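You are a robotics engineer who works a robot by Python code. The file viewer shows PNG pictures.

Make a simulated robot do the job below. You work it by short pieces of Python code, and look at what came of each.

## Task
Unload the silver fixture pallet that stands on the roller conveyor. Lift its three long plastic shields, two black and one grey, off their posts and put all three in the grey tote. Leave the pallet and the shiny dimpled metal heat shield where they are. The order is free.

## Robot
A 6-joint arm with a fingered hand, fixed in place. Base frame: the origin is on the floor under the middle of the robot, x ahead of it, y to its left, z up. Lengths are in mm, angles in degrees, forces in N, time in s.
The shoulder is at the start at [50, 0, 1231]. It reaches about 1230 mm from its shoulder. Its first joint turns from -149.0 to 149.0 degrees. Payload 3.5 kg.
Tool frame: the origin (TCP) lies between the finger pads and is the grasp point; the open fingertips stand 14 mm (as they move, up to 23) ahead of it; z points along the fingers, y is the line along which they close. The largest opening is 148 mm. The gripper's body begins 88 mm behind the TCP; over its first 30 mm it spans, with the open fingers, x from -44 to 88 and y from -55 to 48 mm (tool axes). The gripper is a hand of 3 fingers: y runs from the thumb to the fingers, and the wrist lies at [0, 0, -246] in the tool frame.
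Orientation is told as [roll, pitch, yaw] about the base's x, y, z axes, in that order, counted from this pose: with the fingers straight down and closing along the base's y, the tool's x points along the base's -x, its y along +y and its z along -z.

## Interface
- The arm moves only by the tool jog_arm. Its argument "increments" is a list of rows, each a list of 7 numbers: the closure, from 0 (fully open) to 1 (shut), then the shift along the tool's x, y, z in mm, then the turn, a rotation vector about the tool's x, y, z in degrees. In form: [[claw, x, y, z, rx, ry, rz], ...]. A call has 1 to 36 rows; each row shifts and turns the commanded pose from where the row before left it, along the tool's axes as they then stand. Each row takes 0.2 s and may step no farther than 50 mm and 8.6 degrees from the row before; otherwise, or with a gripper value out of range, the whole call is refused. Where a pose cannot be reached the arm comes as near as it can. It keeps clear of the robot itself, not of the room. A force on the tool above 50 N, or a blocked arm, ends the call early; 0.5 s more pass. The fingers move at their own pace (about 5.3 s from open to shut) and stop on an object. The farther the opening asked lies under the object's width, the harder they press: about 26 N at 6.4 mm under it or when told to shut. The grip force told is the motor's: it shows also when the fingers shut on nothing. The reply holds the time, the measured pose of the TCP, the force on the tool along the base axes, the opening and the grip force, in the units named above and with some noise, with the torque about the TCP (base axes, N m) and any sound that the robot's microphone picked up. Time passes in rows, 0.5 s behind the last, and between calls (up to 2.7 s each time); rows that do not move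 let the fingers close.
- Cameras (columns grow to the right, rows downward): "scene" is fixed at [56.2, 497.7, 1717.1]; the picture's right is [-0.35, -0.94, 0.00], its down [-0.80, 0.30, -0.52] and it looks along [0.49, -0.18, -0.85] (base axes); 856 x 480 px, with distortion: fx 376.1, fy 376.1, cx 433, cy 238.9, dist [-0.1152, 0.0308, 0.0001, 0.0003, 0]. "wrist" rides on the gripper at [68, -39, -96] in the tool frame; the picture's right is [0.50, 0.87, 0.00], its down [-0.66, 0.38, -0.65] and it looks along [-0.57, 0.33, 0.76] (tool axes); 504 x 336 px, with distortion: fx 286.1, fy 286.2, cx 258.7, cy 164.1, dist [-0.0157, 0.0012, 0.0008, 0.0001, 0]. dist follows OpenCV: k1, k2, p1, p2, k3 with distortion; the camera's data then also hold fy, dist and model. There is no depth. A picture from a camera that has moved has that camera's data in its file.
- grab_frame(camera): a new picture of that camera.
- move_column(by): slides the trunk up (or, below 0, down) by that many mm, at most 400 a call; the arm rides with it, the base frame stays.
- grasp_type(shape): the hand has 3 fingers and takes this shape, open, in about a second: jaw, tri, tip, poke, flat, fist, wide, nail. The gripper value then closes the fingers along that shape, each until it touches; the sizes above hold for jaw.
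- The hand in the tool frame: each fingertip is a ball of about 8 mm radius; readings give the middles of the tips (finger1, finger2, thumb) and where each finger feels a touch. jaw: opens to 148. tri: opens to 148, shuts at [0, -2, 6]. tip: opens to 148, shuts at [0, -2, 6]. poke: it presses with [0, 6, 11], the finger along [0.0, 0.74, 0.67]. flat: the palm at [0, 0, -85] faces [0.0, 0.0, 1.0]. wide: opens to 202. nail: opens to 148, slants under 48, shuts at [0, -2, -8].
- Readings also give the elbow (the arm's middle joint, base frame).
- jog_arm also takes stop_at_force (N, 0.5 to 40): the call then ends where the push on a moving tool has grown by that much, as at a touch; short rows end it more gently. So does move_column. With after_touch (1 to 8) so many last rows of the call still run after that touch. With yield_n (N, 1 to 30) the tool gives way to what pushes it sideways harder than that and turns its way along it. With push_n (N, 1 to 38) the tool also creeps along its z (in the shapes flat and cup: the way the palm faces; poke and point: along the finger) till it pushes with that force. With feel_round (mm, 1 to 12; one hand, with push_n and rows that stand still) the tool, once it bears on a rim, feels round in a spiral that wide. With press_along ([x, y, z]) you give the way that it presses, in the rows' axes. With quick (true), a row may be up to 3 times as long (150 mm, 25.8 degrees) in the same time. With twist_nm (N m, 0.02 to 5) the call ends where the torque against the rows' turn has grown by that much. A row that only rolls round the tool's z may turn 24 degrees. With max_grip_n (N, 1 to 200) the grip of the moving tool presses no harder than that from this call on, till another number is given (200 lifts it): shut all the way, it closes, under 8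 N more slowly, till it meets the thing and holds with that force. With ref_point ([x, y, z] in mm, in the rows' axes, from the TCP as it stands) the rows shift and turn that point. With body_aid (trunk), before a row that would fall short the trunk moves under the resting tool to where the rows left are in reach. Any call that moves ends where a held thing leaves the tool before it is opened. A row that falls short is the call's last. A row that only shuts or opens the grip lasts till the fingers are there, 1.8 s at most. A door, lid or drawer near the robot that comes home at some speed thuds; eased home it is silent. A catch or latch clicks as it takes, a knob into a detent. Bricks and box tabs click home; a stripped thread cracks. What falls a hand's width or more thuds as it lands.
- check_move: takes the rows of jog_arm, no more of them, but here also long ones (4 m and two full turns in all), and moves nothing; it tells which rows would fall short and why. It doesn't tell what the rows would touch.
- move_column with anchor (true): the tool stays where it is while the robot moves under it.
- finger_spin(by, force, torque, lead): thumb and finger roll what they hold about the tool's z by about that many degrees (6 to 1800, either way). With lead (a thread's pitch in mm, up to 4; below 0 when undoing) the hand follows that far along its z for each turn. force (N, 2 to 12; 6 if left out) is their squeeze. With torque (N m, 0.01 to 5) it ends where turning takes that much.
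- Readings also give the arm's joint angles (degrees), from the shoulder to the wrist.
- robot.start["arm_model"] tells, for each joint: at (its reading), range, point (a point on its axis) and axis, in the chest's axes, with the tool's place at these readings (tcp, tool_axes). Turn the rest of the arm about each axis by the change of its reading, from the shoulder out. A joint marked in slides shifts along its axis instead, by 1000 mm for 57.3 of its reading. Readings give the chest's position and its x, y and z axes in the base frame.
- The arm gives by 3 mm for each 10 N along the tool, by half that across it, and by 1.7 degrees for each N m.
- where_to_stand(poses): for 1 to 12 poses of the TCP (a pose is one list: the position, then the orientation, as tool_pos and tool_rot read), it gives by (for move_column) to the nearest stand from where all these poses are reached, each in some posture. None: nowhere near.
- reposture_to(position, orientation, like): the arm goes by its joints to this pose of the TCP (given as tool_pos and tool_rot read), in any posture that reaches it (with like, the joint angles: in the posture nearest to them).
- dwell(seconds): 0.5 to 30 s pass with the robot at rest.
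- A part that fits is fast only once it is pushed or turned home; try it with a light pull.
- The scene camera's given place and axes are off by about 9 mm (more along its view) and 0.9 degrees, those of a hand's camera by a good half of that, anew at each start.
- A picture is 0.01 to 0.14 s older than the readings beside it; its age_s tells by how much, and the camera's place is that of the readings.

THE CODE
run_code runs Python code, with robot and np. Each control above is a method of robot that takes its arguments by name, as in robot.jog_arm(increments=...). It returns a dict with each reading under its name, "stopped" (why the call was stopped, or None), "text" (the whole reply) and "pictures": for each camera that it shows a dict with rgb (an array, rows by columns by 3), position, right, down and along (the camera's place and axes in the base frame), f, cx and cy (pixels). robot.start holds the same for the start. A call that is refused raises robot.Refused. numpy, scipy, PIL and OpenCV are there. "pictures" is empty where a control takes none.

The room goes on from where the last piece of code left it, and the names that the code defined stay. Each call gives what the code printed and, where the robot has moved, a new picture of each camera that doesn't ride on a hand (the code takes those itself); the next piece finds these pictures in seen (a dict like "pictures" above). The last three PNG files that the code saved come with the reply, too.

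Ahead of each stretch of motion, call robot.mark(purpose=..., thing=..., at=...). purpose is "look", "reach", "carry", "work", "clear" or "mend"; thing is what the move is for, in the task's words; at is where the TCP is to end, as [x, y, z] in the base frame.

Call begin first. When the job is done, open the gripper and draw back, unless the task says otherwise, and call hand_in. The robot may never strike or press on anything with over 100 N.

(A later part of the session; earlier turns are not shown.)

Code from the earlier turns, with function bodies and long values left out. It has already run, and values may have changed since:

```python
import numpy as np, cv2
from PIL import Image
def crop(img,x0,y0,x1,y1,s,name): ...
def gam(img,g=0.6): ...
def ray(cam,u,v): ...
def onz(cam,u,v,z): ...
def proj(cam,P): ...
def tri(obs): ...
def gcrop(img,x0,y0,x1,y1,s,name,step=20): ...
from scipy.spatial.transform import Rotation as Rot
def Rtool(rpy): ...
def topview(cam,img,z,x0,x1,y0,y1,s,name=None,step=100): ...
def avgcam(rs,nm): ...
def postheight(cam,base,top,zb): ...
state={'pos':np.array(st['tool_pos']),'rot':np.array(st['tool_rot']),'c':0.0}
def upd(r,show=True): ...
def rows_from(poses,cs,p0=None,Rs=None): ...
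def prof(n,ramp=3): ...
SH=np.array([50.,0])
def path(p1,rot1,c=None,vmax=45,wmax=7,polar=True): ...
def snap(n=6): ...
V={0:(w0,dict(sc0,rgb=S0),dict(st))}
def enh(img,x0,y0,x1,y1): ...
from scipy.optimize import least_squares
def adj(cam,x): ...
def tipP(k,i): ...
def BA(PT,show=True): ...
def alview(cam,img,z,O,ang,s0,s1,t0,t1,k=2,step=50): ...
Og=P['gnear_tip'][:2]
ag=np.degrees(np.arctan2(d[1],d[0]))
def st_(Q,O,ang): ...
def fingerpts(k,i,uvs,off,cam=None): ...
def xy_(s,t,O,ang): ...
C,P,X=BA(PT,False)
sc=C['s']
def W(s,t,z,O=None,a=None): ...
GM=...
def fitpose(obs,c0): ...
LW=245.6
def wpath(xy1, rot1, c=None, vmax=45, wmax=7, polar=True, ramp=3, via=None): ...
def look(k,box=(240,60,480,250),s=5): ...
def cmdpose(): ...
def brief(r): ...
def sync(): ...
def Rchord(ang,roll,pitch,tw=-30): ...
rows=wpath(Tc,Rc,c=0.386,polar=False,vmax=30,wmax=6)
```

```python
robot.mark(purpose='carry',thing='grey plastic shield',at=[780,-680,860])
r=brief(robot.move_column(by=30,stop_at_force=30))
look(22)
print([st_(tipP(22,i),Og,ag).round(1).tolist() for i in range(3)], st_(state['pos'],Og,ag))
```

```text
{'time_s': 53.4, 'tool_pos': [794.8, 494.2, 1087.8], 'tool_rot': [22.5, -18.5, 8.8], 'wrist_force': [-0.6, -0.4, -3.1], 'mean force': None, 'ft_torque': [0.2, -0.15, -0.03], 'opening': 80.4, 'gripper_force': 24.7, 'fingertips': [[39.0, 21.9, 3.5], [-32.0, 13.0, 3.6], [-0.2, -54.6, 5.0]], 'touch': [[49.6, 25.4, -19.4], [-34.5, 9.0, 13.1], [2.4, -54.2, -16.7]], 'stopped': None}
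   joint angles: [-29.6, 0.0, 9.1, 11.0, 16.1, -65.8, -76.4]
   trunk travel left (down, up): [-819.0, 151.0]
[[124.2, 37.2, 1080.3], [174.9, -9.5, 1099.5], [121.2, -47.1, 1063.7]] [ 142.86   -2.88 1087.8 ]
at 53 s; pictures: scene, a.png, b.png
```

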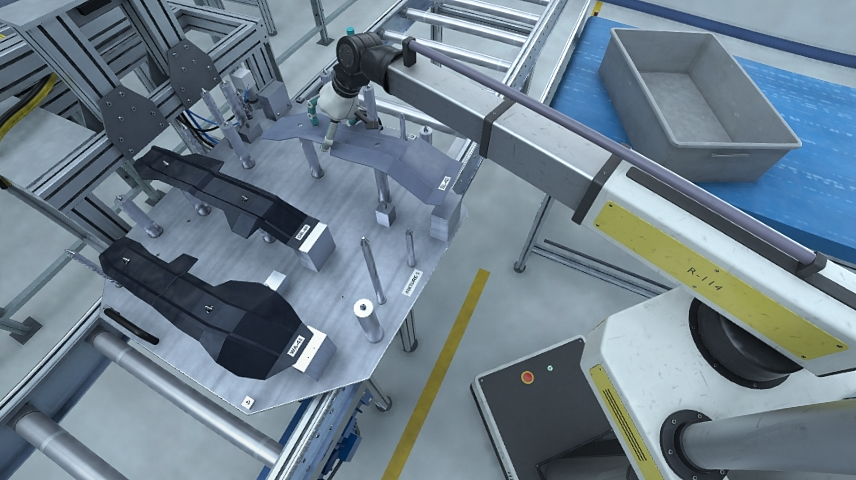

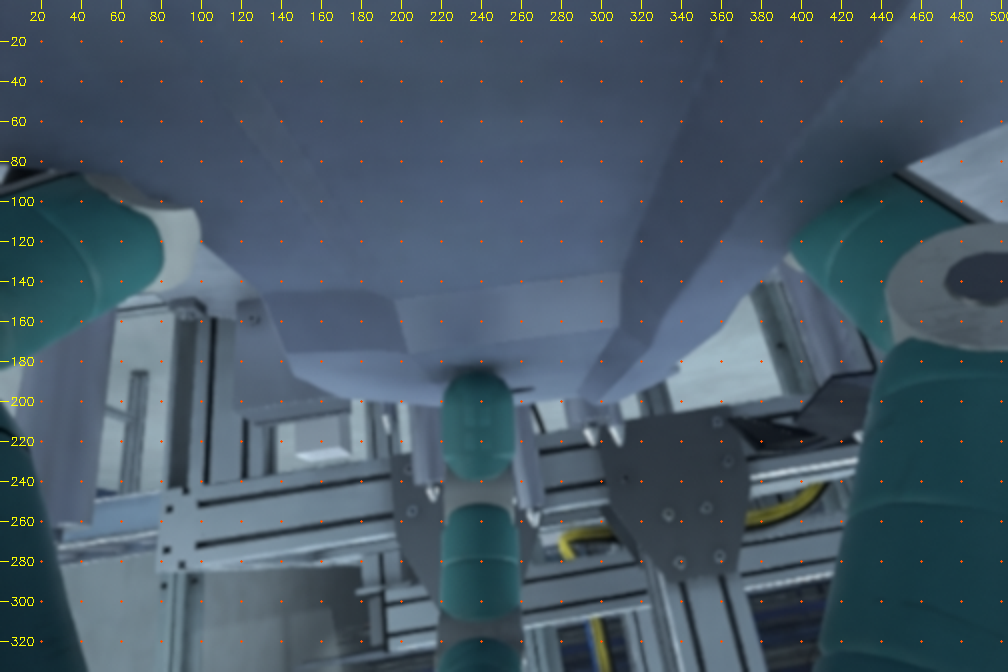

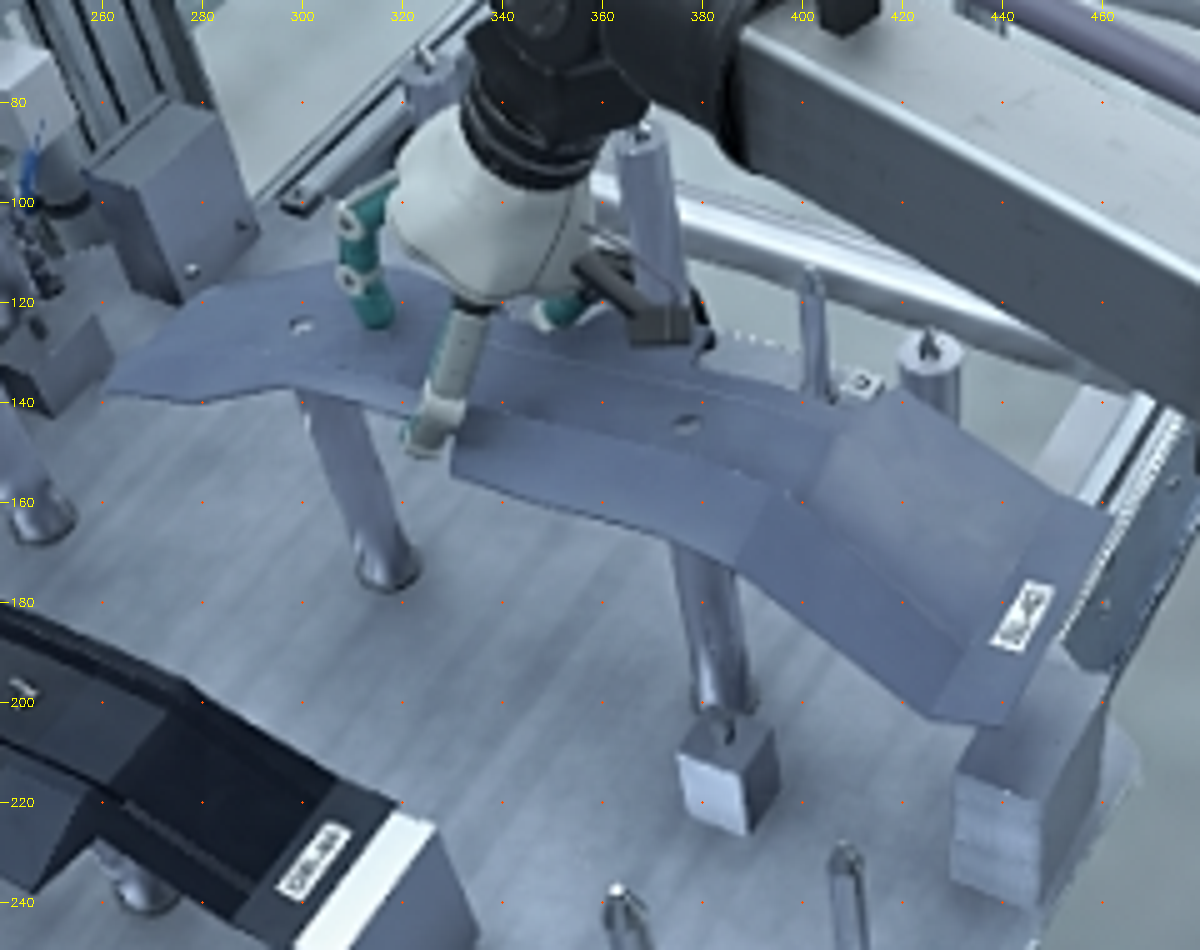

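```python
r=brief(robot.move_column(by=110))
look(23,(220,10,500,230),5)
S4=V[4][1]['rgb']
gcrop(S4,510,10,830,290,4,'c.png',20)
```

```text
{'time_s': 55.3, 'tool_pos': [794.8, 494.8, 1198.7], 'tool_rot': [22.1, -17.9, 8.9], 'wrist_force': [0.4, 1.1, -1.9], 'mean force': None, 'ft_torque': [0.16, -0.19, 0.01], 'opening': 80.0, 'gripper_force': 21.9, 'fingertips': [[39.0, 21.9, 3.5], [-30.9, 13.9, 4.7], [-0.2, -54.6, 5.0]], 'touch': [[50.0, 25.6, -18.8], [-32.6, 9.0, 13.3], [3.1, -54.1, -16.0]], 'stopped': None}
   joint angles: [-29.7, 0.0, 9.2, 11.0, 15.8, -66.3, -76.2]
   trunk travel left (down, up): [-929.0, 41.0]
at 55 s; pictures: scene, a.png, b.png, c.png
```

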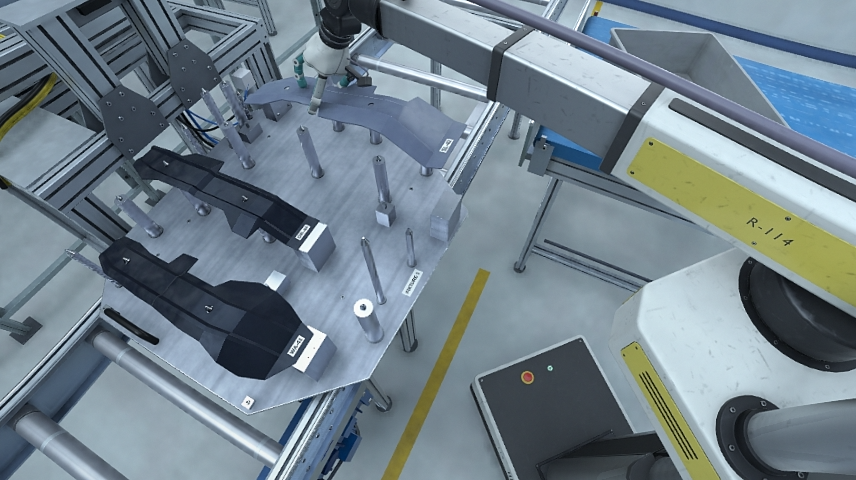

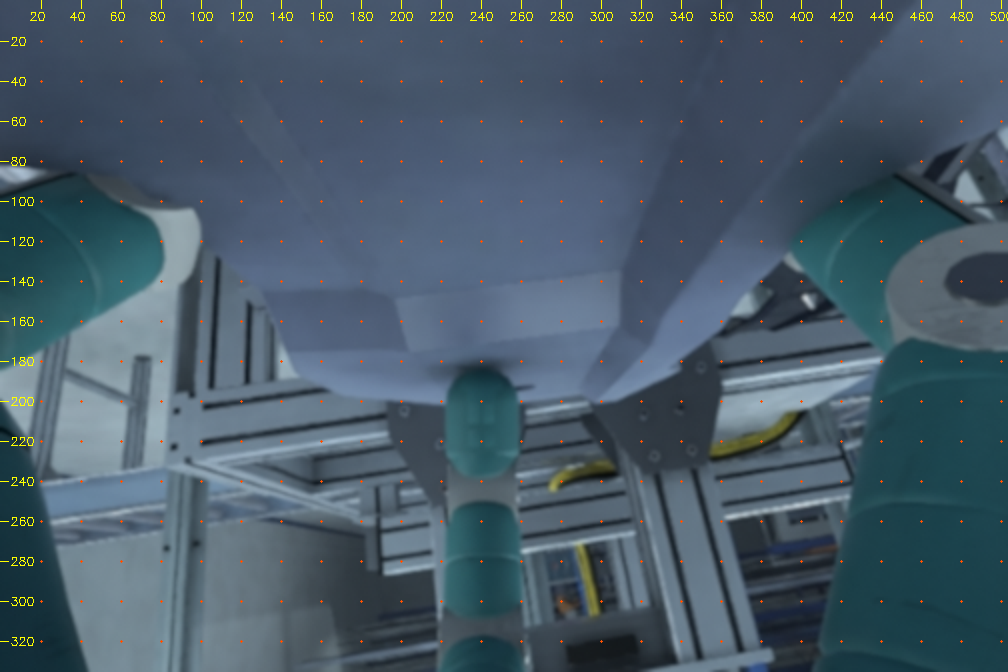

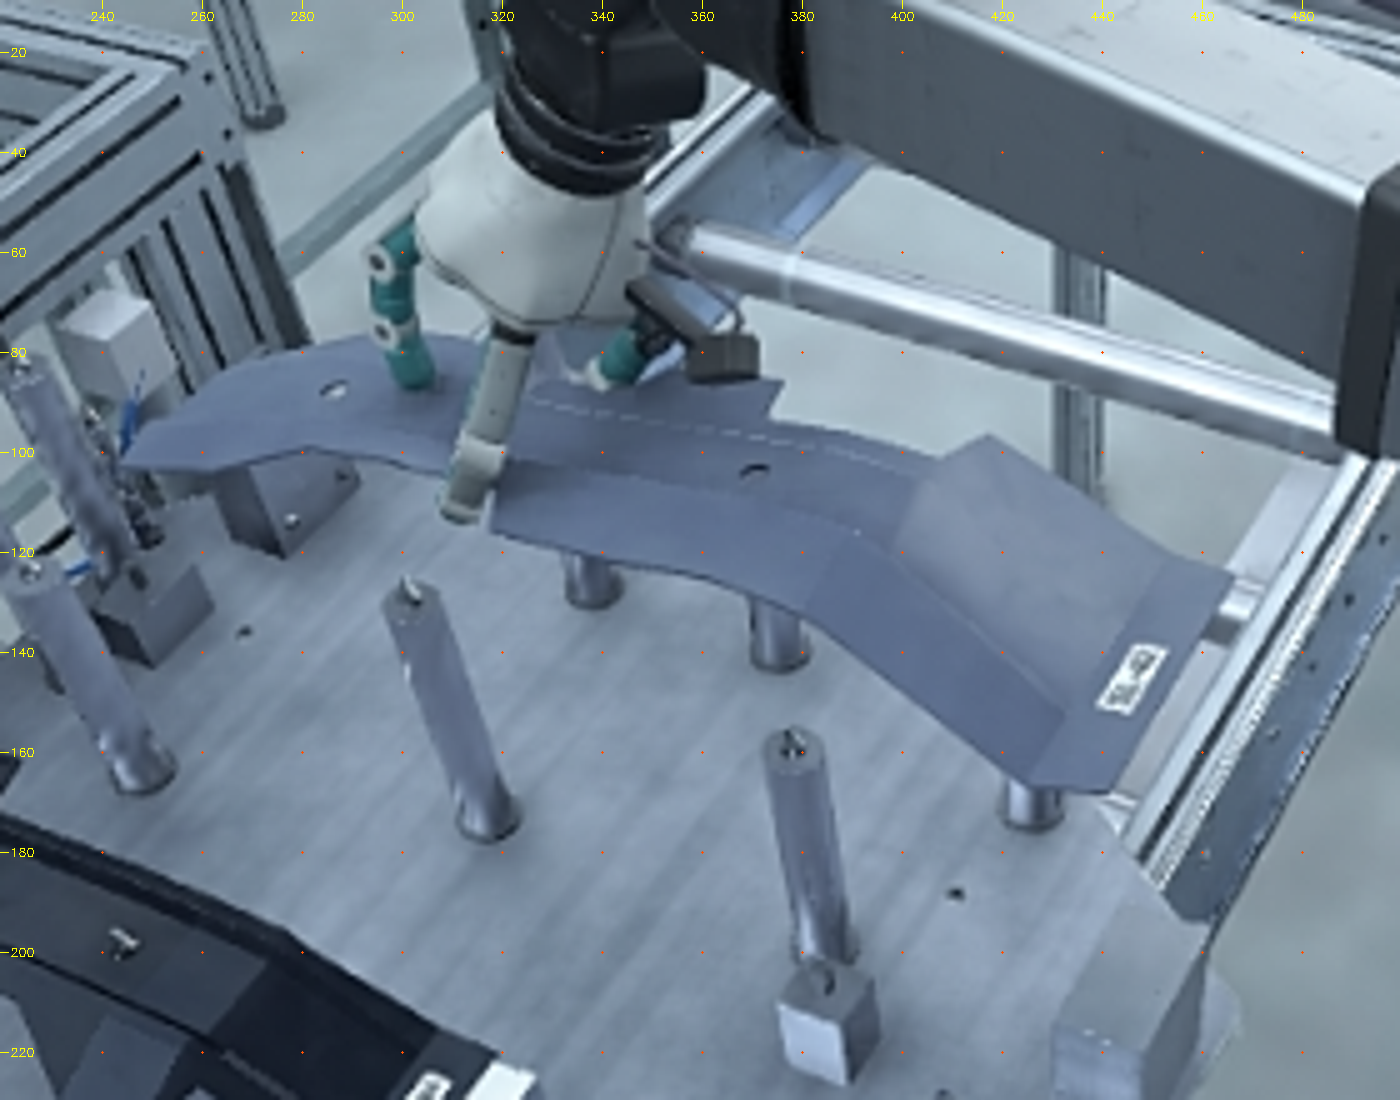

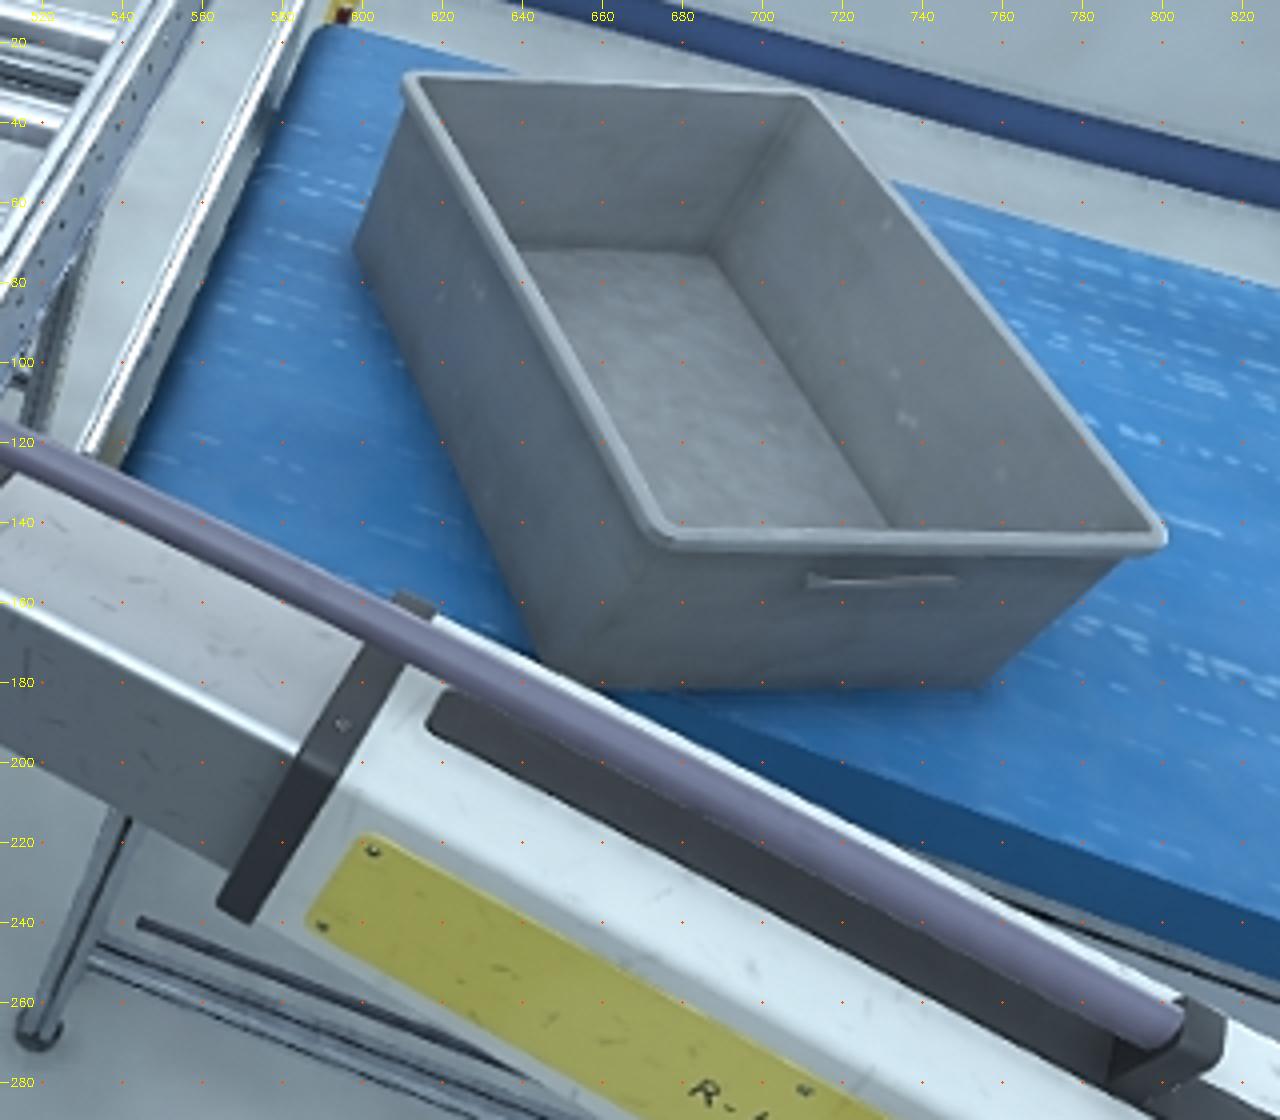

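```python
foot=onz(sc,519.3,268,0); print(foot)
for zb in (760,780,800,820,850):
    a=onz(sc,680,186,zb);b=onz(sc,830,238,zb);d=(b-a)/np.linalg.norm(b-a);n=np.array([-d[1],d[0],0]);print(zb,np.degrees(np.arctan2(d[1],d[0])),(foot-a)@n,(onz(sc,830,81,zb)-a)@n)
def totefit(zb):
    def cor(x,L,Wd,z):
        return np.array([W(a*L/2,b*Wd/2,z,x[:2],x[2]) for a,b in[(1,1),(1,-1),(-1,-1),(-1,1)]])
    def f(x):
        r=[(proj(sc,cor(x,x[3],x[4],x[5]))-[(614.5,29.7),(710,33.7),(795,141.5),(677,141)]).ravel(),
           (proj(sc,cor(x,x[3]+2*x[6],x[4]+2*x[6],x[5]))-[(610,27.3),(712.5,32),(802.5,143.5),(673,144.5)]).ravel(),
           (proj(sc,cor(x,x[3]-2*x[7]+6,x[4]-2*x[7]+6,zb)[[0,2]])-[(597.5,71.5),(755,181.5)]).ravel(),
           (proj(sc,cor(x,x[3]-2*x[7],x[4]-2*x[7],zb+4)[[1]])-[(687.5,73)]).ravel()]
        return np.concatenate(r)
    s=least_squares(f,[744,-673,-18,570,380,1020,12,15]);return s.x,np.abs(s.fun).max()
for zb in (760,780,800,820): print(zb,*totefit(zb))
obs=[(sc,GM[k],uv,.7) for k,uv in dict(lo=(317.7,116),nl=(441,167.7),nr=(466.5,124.5),fl=(243,102.3),fh=(286,87.3),rw=(417.5,96.5),hole=(370.5,104),tnr=(373,93.3)).items()]+[(C[23],P['band_l_near'],(311,135),3),(C[23],P['band_r_near'],(197,148),3),(C[23],P['band_edge'],(131,145),3)]
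Tg,Rg=fitpose(obs,GM['hole'])
for k in GM: print(k,st_(Tg(GM[k]),Og,ag))
```

```text
[ 733.12 -238.15    0.  ]
760 -133.87362089376367 -94.99991022321599 1024.3518370496702
780 -133.87362089376364 -72.19345166742671 1002.769832646284
800 -133.87362089376367 -49.38699311163755 981.1878282428991
820 -133.87362089376367 -26.580534555848192 959.6058238395134
850 -133.87362089376364 7.629153277835853 927.232817234435
760 [ 814.94 -790.45  -18.11  623.35  420.7   950.53   15.71   -0.13] 1.8443376936333493
780 [ 799.1  -763.46  -18.11  610.21  411.83  966.53   15.38   -0.06] 1.8440736775410755
800 [ 783.26 -736.46  -18.11  597.07  402.96  982.52   15.05    0.01] 1.843797319839581
820 [ 767.42 -709.46  -18.11  583.92  394.1   998.52   14.72    0.07] 1.8435090748270397
res 1.6 [  0.9   -2.37 155.53  -5.25   5.49   1.01]
hole [  -1.03   -2.32 1213.53]
tnr [  20.6   -43.43 1207.58]
lo [  84.9    65.21 1206.38]
li [  96.35   43.19 1208.36]
sl [ -67.05   70.8  1226.85]
fh [ 218.26    1.55 1193.88]
tr [  95.87  -48.58 1194.01]
nl [-192.31   66.55 1181.6 ]
nr [-188.95  -67.36 1181.02]
fl [ 304.86   67.87 1172.82]
rw [ -75.64  -67.35 1215.35]
at 55 s; pictures: none, as the robot has not moved
```

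```python
xt,_=totefit(850); Ot=xt[:2]; at=xt[2]; print(xt)
def place_pose(cs,ang_s,target_xy,ang_t):
    Z=Rot.from_euler('z',ang_t-ang_s,degrees=True).as_matrix()
    p=np.r_[target_xy,0]+Z@(state['pos']-np.r_[cs,0]); return p,Z@Rtool(state['rot'])
sync()
pg,Rp=place_pose(xy_(56.5,-1.5,Og,ag),ag+1,xy_(0,92,Ot,at),at)
rows=wpath(pg,Rp,vmax=42,wmax=6,ramp=4)
print(pg,np.linalg.norm((pg-LW*Rp[:,2])[:2]-SH),len(rows),robot.check_move(increments=rows)['text'])
Rn=Rtool(V[23][2]['tool_rot']);pn=np.array(V[23][2]['tool_pos'])
GH={k:Rn.T@(Tg(GM[k])-pn) for k in GM}
```

```text
[ 743.66 -668.97  -18.11  564.21  380.79 1022.51   14.22    0.18]
[ 853.57 -609.96 1197.27] 915.5837567362465 34 every row is in reach
fingertips at the last pose, as now bent (base frame): [[849.0, -565.0, 1189.0], [883.0, -625.0, 1207.0], [819.0, -644.0, 1173.0]]
at 55 s; pictures: scene
```

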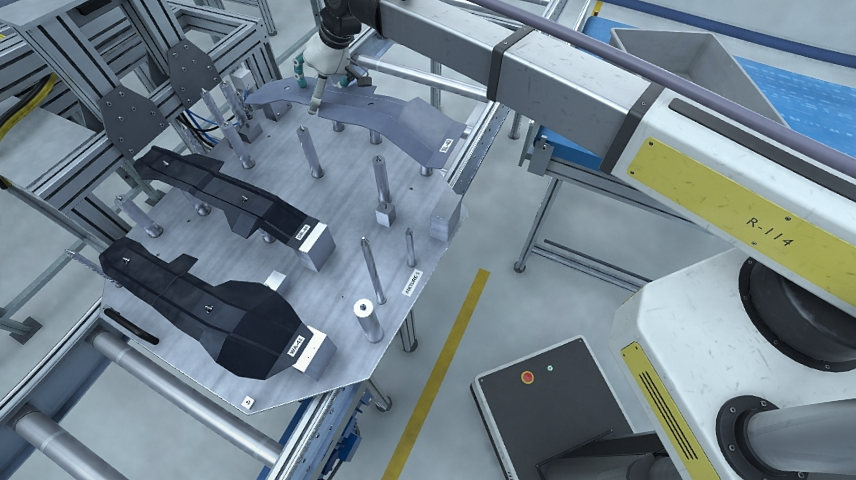

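```python
robot.mark(purpose='carry',thing='grey plastic shield',at=[float(pg[0]),float(pg[1]),885])
r=brief(robot.jog_arm(increments=rows))
look(24,(540,0,856,240),4)
gcrop(V[24][0]['rgb'],0,0,504,336,3,'a.png',20)
```

```text
{'time_s': 62.7, 'tool_pos': [884.0, -556.5, 1198.4], 'tool_rot': [21.8, -18.0, -51.4], 'wrist_force': [1.1, -0.9, -2.8], 'mean force': None, 'ft_torque': [-0.12, -0.2, 0.04], 'opening': 80.0, 'gripper_force': 22.9, 'fingertips': [[38.9, 22.0, 4.2], [-30.7, 14.6, 3.2], [0.4, -55.1, 4.6]], 'touch': [[50.0, 25.6, -18.7], [-31.9, 9.0, 12.9], [3.2, -54.9, -15.9]], 'stopped': None}
   joint angles: [37.8, 0.0, 12.8, 14.1, 18.4, -68.5, -83.4]
   out of reach, approached as far as the arm can: row 31 (row 31: the arm can't take that pose from this posture; short by 11.0 mm and 1.0 degrees)
   trunk travel left (down, up): [-929.0, 41.0]
at 63 s; pictures: scene, b.png, a.png
```

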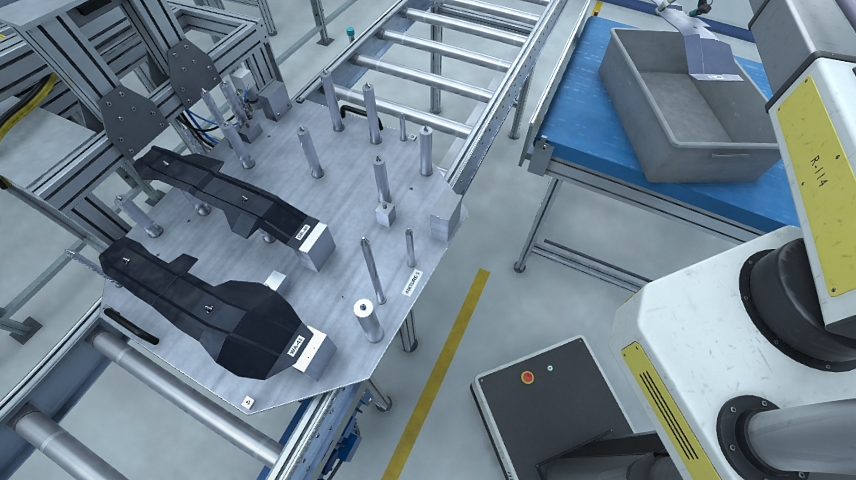

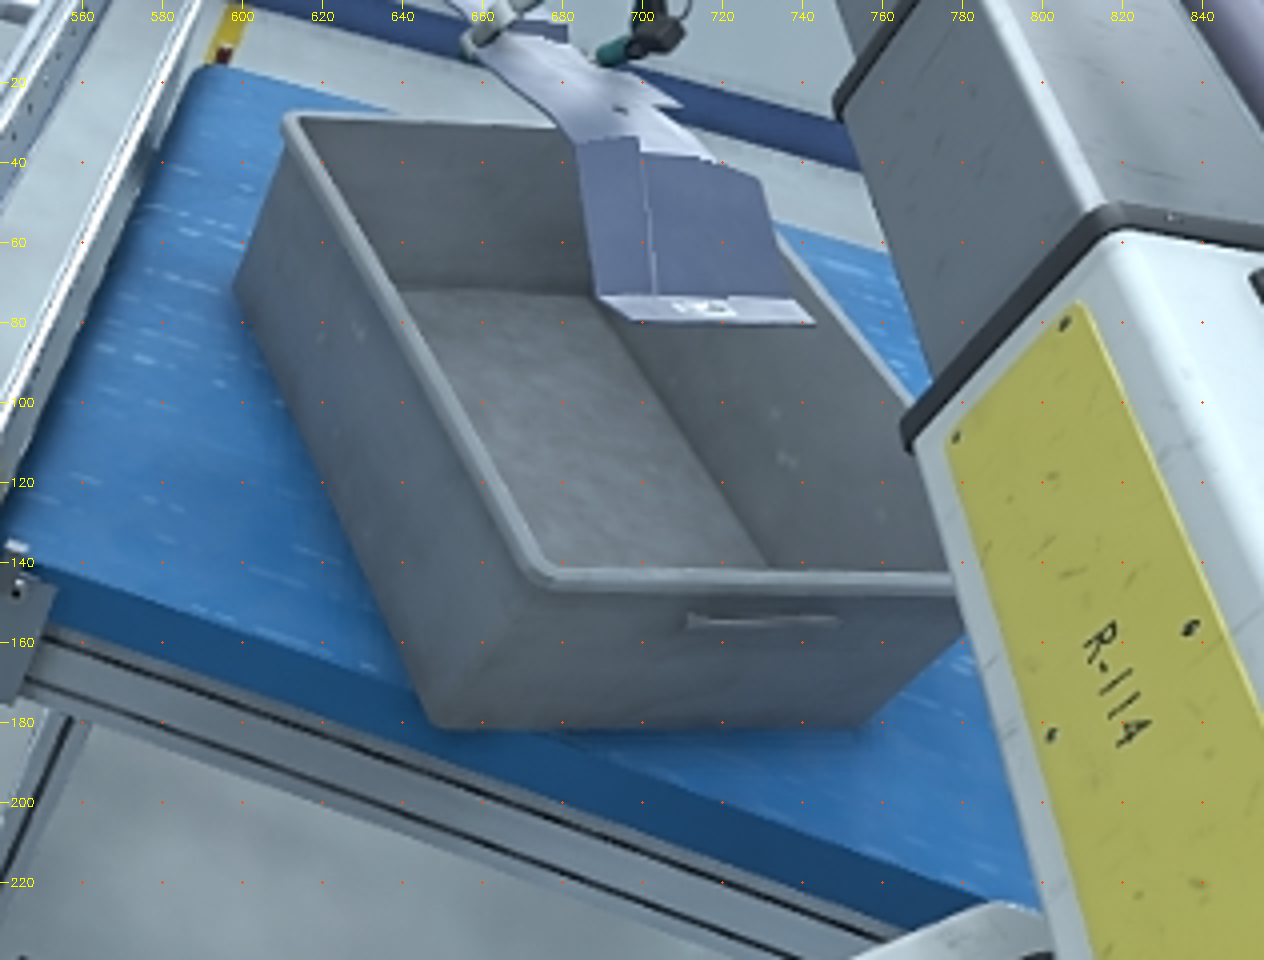

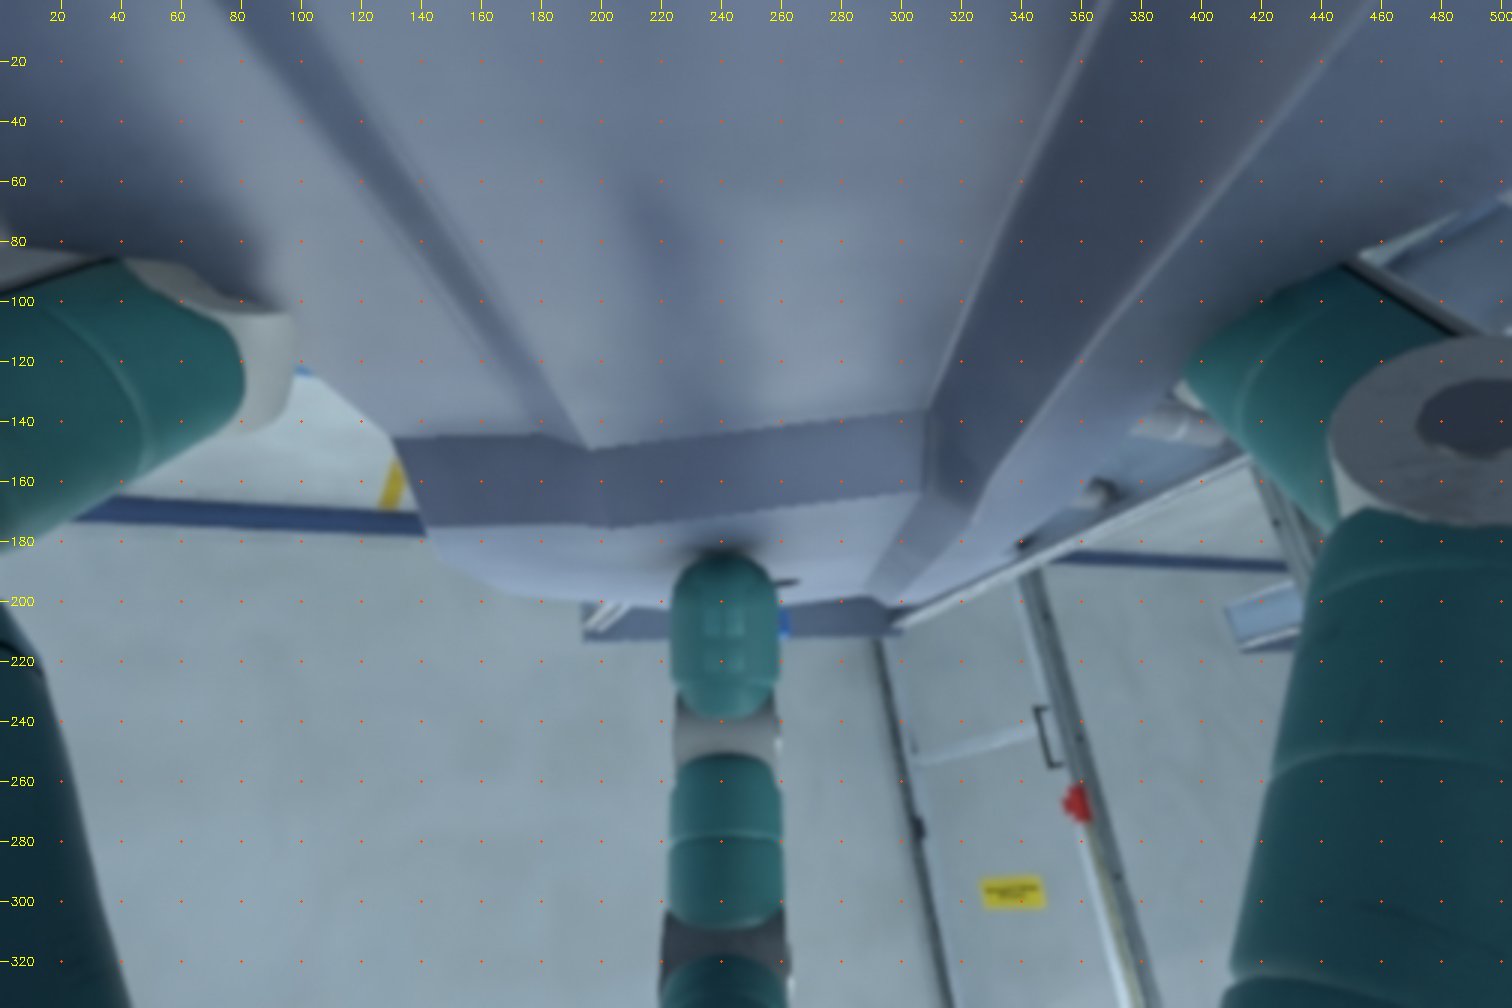

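```python
def lineplane(cam,a,b,cam2,uv):
    o,d1=ray(cam,*a);_,d2=ray(cam,*b);n=np.cross(d1,d2);o2,d=ray(cam2,*uv);Q=o2+d*((o-o2)@n)/(d@n);return Q
for uv in [(101,124),(101,125),(104,125)]:
    Q=lineplane(sc,(596,16.5),(637,27.3),C[24],uv);print(Q,proj(sc,Q))
Rn=Rtool(V[24][2]['tool_rot']);pn=np.array(V[24][2]['tool_pos'])
for k in GH: print(k,proj(sc,pn+Rn@GH[k]),st_(pn+Rn@GH[k],Ot,at))
print(cmdpose(),np.linalg.norm((pn-LW*Rn[:,2])[:2]-SH))
gcrop(V[24][0]['rgb'],80,105,150,180,10,'a.png',10)
gcrop(V[24][1]['rgb'],570,0,760,100,8,'b.png',10)
```

```text
[1199.4  -935.22  897.8 ] [[652.58  31.53]]
[1211.03 -946.33  890.58] [[652.08  31.4 ]]
[1210.96 -938.52  893.02] [[650.97  31.09]]
hole [[693.81  27.8 ]] [ -45.75  144.85 1213.45]
tnr [[702.3   26.03]] [ -22.47  104.62 1207.67]
lo [[657.    13.76]] [  37.34  215.79 1205.82]
li [[662.69  11.25]] [  49.68  194.27 1207.9 ]
sl [[683.04  35.86]] [-114.69  215.28 1226.49]
fh [[656.08  -3.5 ]] [ 173.17  157.56 1193.45]
tr [[689.    16.96]] [  52.93  102.48 1194.01]
nl [[697.56  80.73]] [-239.72  205.69 1181.45]
nr [[743.55  80.44]] [-230.91   72.03 1181.54]
fl [[623.26 -10.03]] [ 256.97  227.25 1171.92]
rw [[729.38  42.78]] [-117.64   76.84 1215.7 ]
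(array([ 884.84, -557.72, 1199.28]), array([ 22.02, -18.13, -51.66])) 910.1342402164634
at 63 s; pictures: scene, a.png, b.png
```

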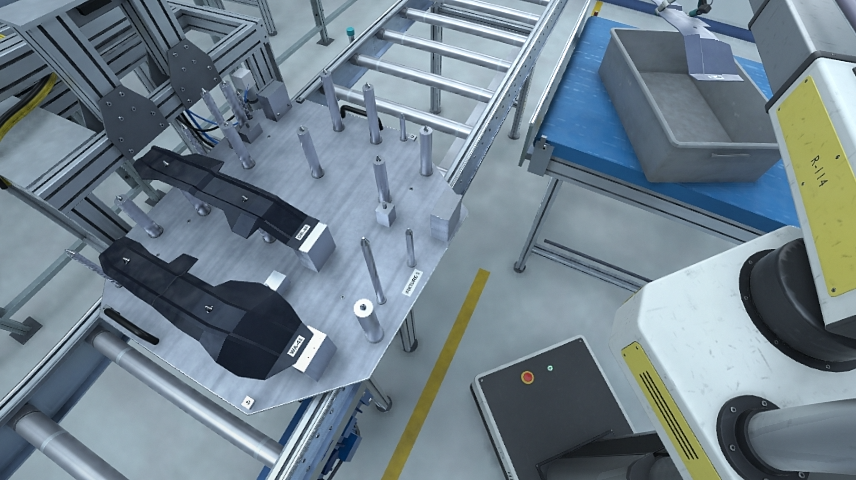

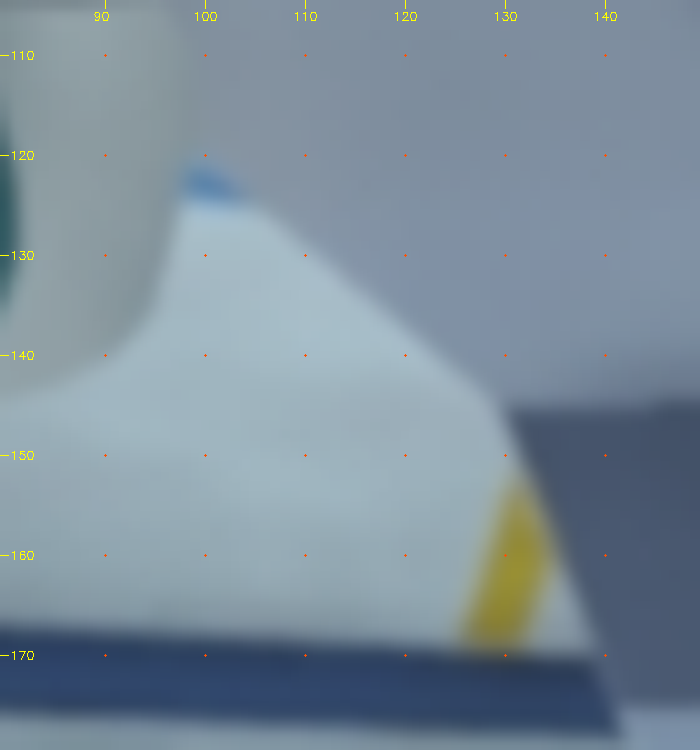

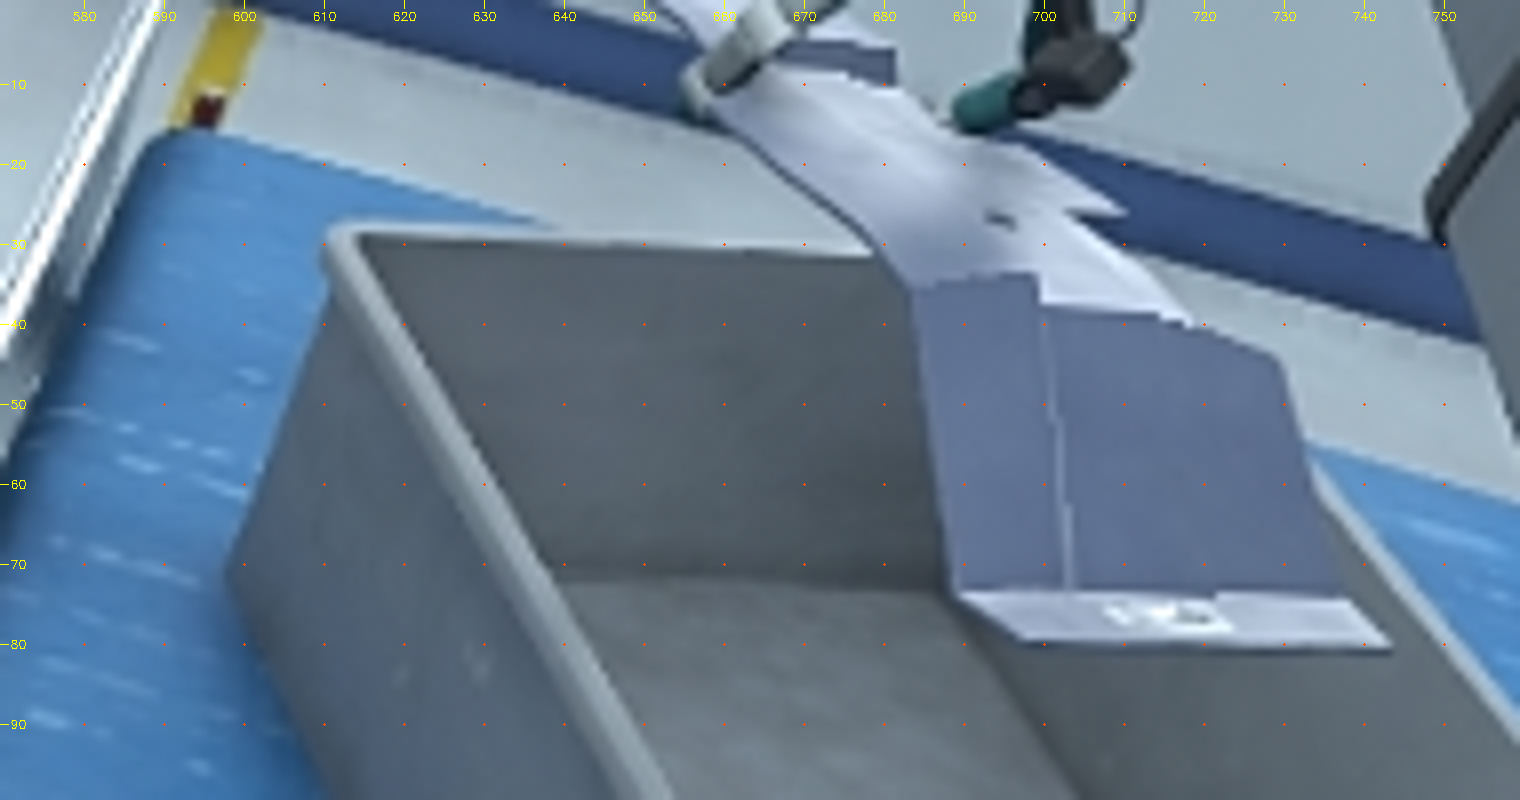

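```python
def held(HM):
    R=Rtool(state['rot']); return {k:state['pos']+R@v for k,v in HM.items()}
GH['cen']=Rtool(V[23][2]['tool_rot']).T@(W(56.5,-1.5,1200)-np.array(V[23][2]['tool_pos']))
sync(); H=held(GH); d=H['fh']-H['hole']; a_=np.degrees(np.arctan2(d[1],d[0]))
pg,Rp=place_pose(H['cen'][:2],a_,xy_(-30,108,Ot,at),at)
robot.mark(purpose='carry',thing='grey plastic shield',at=[float(pg[0]),float(pg[1]),910])
r=brief(robot.jog_arm(increments=wpath(pg,Rp,vmax=25,wmax=5)))
r=brief(robot.move_column(by=-80))
look(25,(540,0,856,240),4)
gcrop(V[25][0]['rgb'],0,0,504,336,3,'a.png',20)
```

```text
{'time_s': 64.0, 'tool_pos': [830.0, -587.2, 1198.0], 'tool_rot': [22.1, -18.4, -54.7], 'wrist_force': [-0.8, -0.2, -2.4], 'mean force': None, 'ft_torque': [-0.11, -0.19, -0.01], 'opening': 80.0, 'gripper_force': 23.6, 'fingertips': [[38.9, 22.0, 4.2], [-30.7, 14.6, 3.2], [0.4, -55.1, 4.6]], 'touch': [[49.7, 26.8, -18.5], [-31.9, 8.8, 13.4], [3.2, -55.0, -15.8]], 'stopped': None}
   joint angles: [41.2, 0.0, 12.0, 13.3, 18.7, -68.1, -83.7]
   trunk travel left (down, up): [-929.0, 41.0]
{'time_s': 65.5, 'tool_pos': [829.7, -586.4, 1119.5], 'tool_rot': [22.0, -18.4, -54.7], 'wrist_force': [0.9, 0.0, -3.6], 'mean force': None, 'ft_torque': [-0.08, -0.2, 0.0], 'opening': 80.1, 'gripper_force': 23.5, 'fingertips': [[38.9, 22.0, 4.2], [-30.7, 14.6, 3.2], [0.4, -55.1, 4.6]], 'touch': [[49.8, 25.8, -19.2], [-31.8, 9.5, 13.3], [3.2, -55.0, -16.4]], 'stopped': None}
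   joint angles: [41.2, 0.0, 12.0, 13.3, 18.7, -68.1, -83.7]
   trunk travel left (down, up): [-849.0, 121.0]
at 66 s; pictures: scene, b.png, a.png
```

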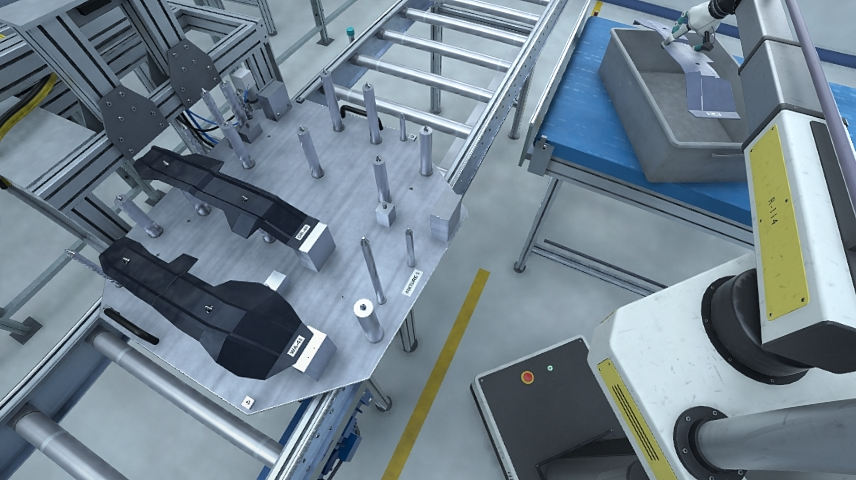

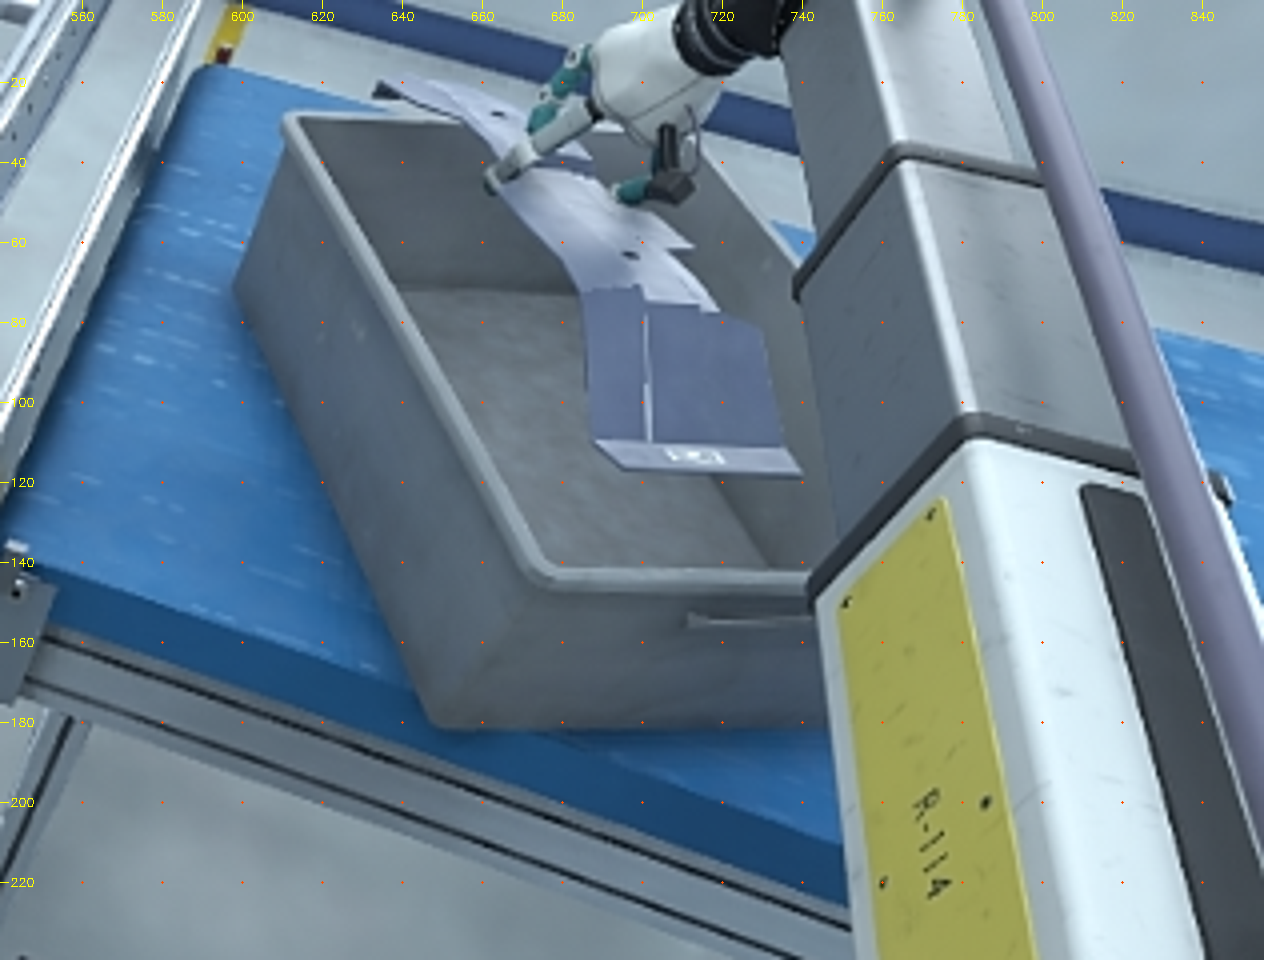

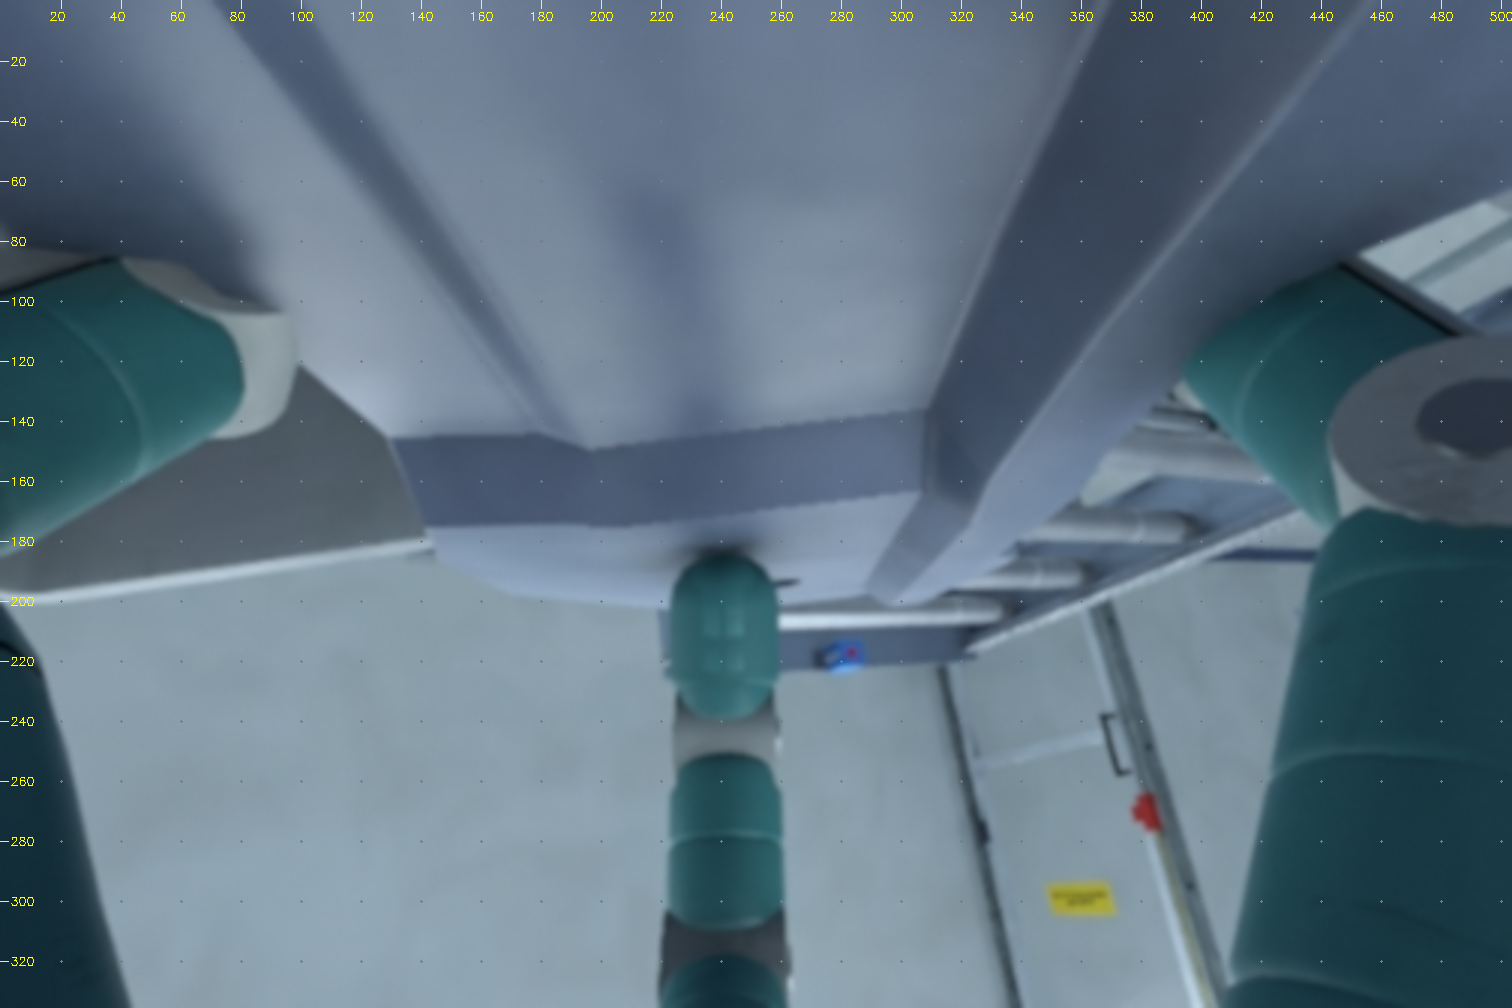

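```python
im=np.array(Image.fromarray(V[25][0]['rgb']).resize((1512,1008),Image.BICUBIC)).copy()
cols={800:(255,0,0),825:(255,160,0),850:(255,255,0),875:(0,255,0),900:(255,0,255)}
for zb,col in cols.items():
    x,_=totefit(zb); L,Wd,zr=x[3:6]
    pts=np.array([W(L/2,t,zr,x[:2],x[2]) for t in np.linspace(-Wd/2,Wd/2,30)]+[W(s,Wd/2,zr,x[:2],x[2]) for s in np.linspace(L/2,30,20)])
    uv=proj(C[25],pts); cv2.polylines(im,[((uv+.5)*3).astype(np.int32)],False,col,1)
    po=proj(C[25],np.array([W(L/2+x[6],t,zr,x[:2],x[2]) for t in np.linspace(-Wd/2,Wd/2,30)]))
    print(zb,x,np.interp([10,140],uv[:30,0],uv[:30,1]),np.interp([10,140],po[:,0],po[:,1]),uv[0],uv[29])
Image.fromarray(im).save('a.png')
gcrop(enh(V[25][0]['rgb'],0,150,140,215),0,130,150,220,8,'b.png',10)
print(C[25]['position'])
```

```text
800 [ 783.26 -736.46  -18.11  597.07  402.96  982.52   15.05    0.01] [188.19 169.77] [191.06 173.72] [ 12.13 188.19] [274.2  150.62]
825 [ 763.46 -702.71  -18.11  580.64  391.88 1002.51   14.64    0.09] [190.5  171.84] [193.5 176. ] [ 10.62 190.5 ] [291.72 150.15]
850 [ 743.66 -668.97  -18.11  564.21  380.79 1022.51   14.22    0.18] [193.17 174.39] [196.49 178.81] [  8.76 193.35] [313.21 149.59]
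875 [ 723.86 -635.22  -18.11  547.78  369.71 1042.5    13.81    0.26] [196.43 177.61] [200.26 182.34] [  6.41 196.95] [340.17 148.89]
900 [ 704.06 -601.48  -18.11  531.35  358.63 1062.49   13.39    0.35] [200.69 181.83] [205.14 186.91] [  3.33 201.66] [374.97 147.99]
[ 729.37 -555.24 1165.25]
at 66 s; pictures: a.png, b.png
```

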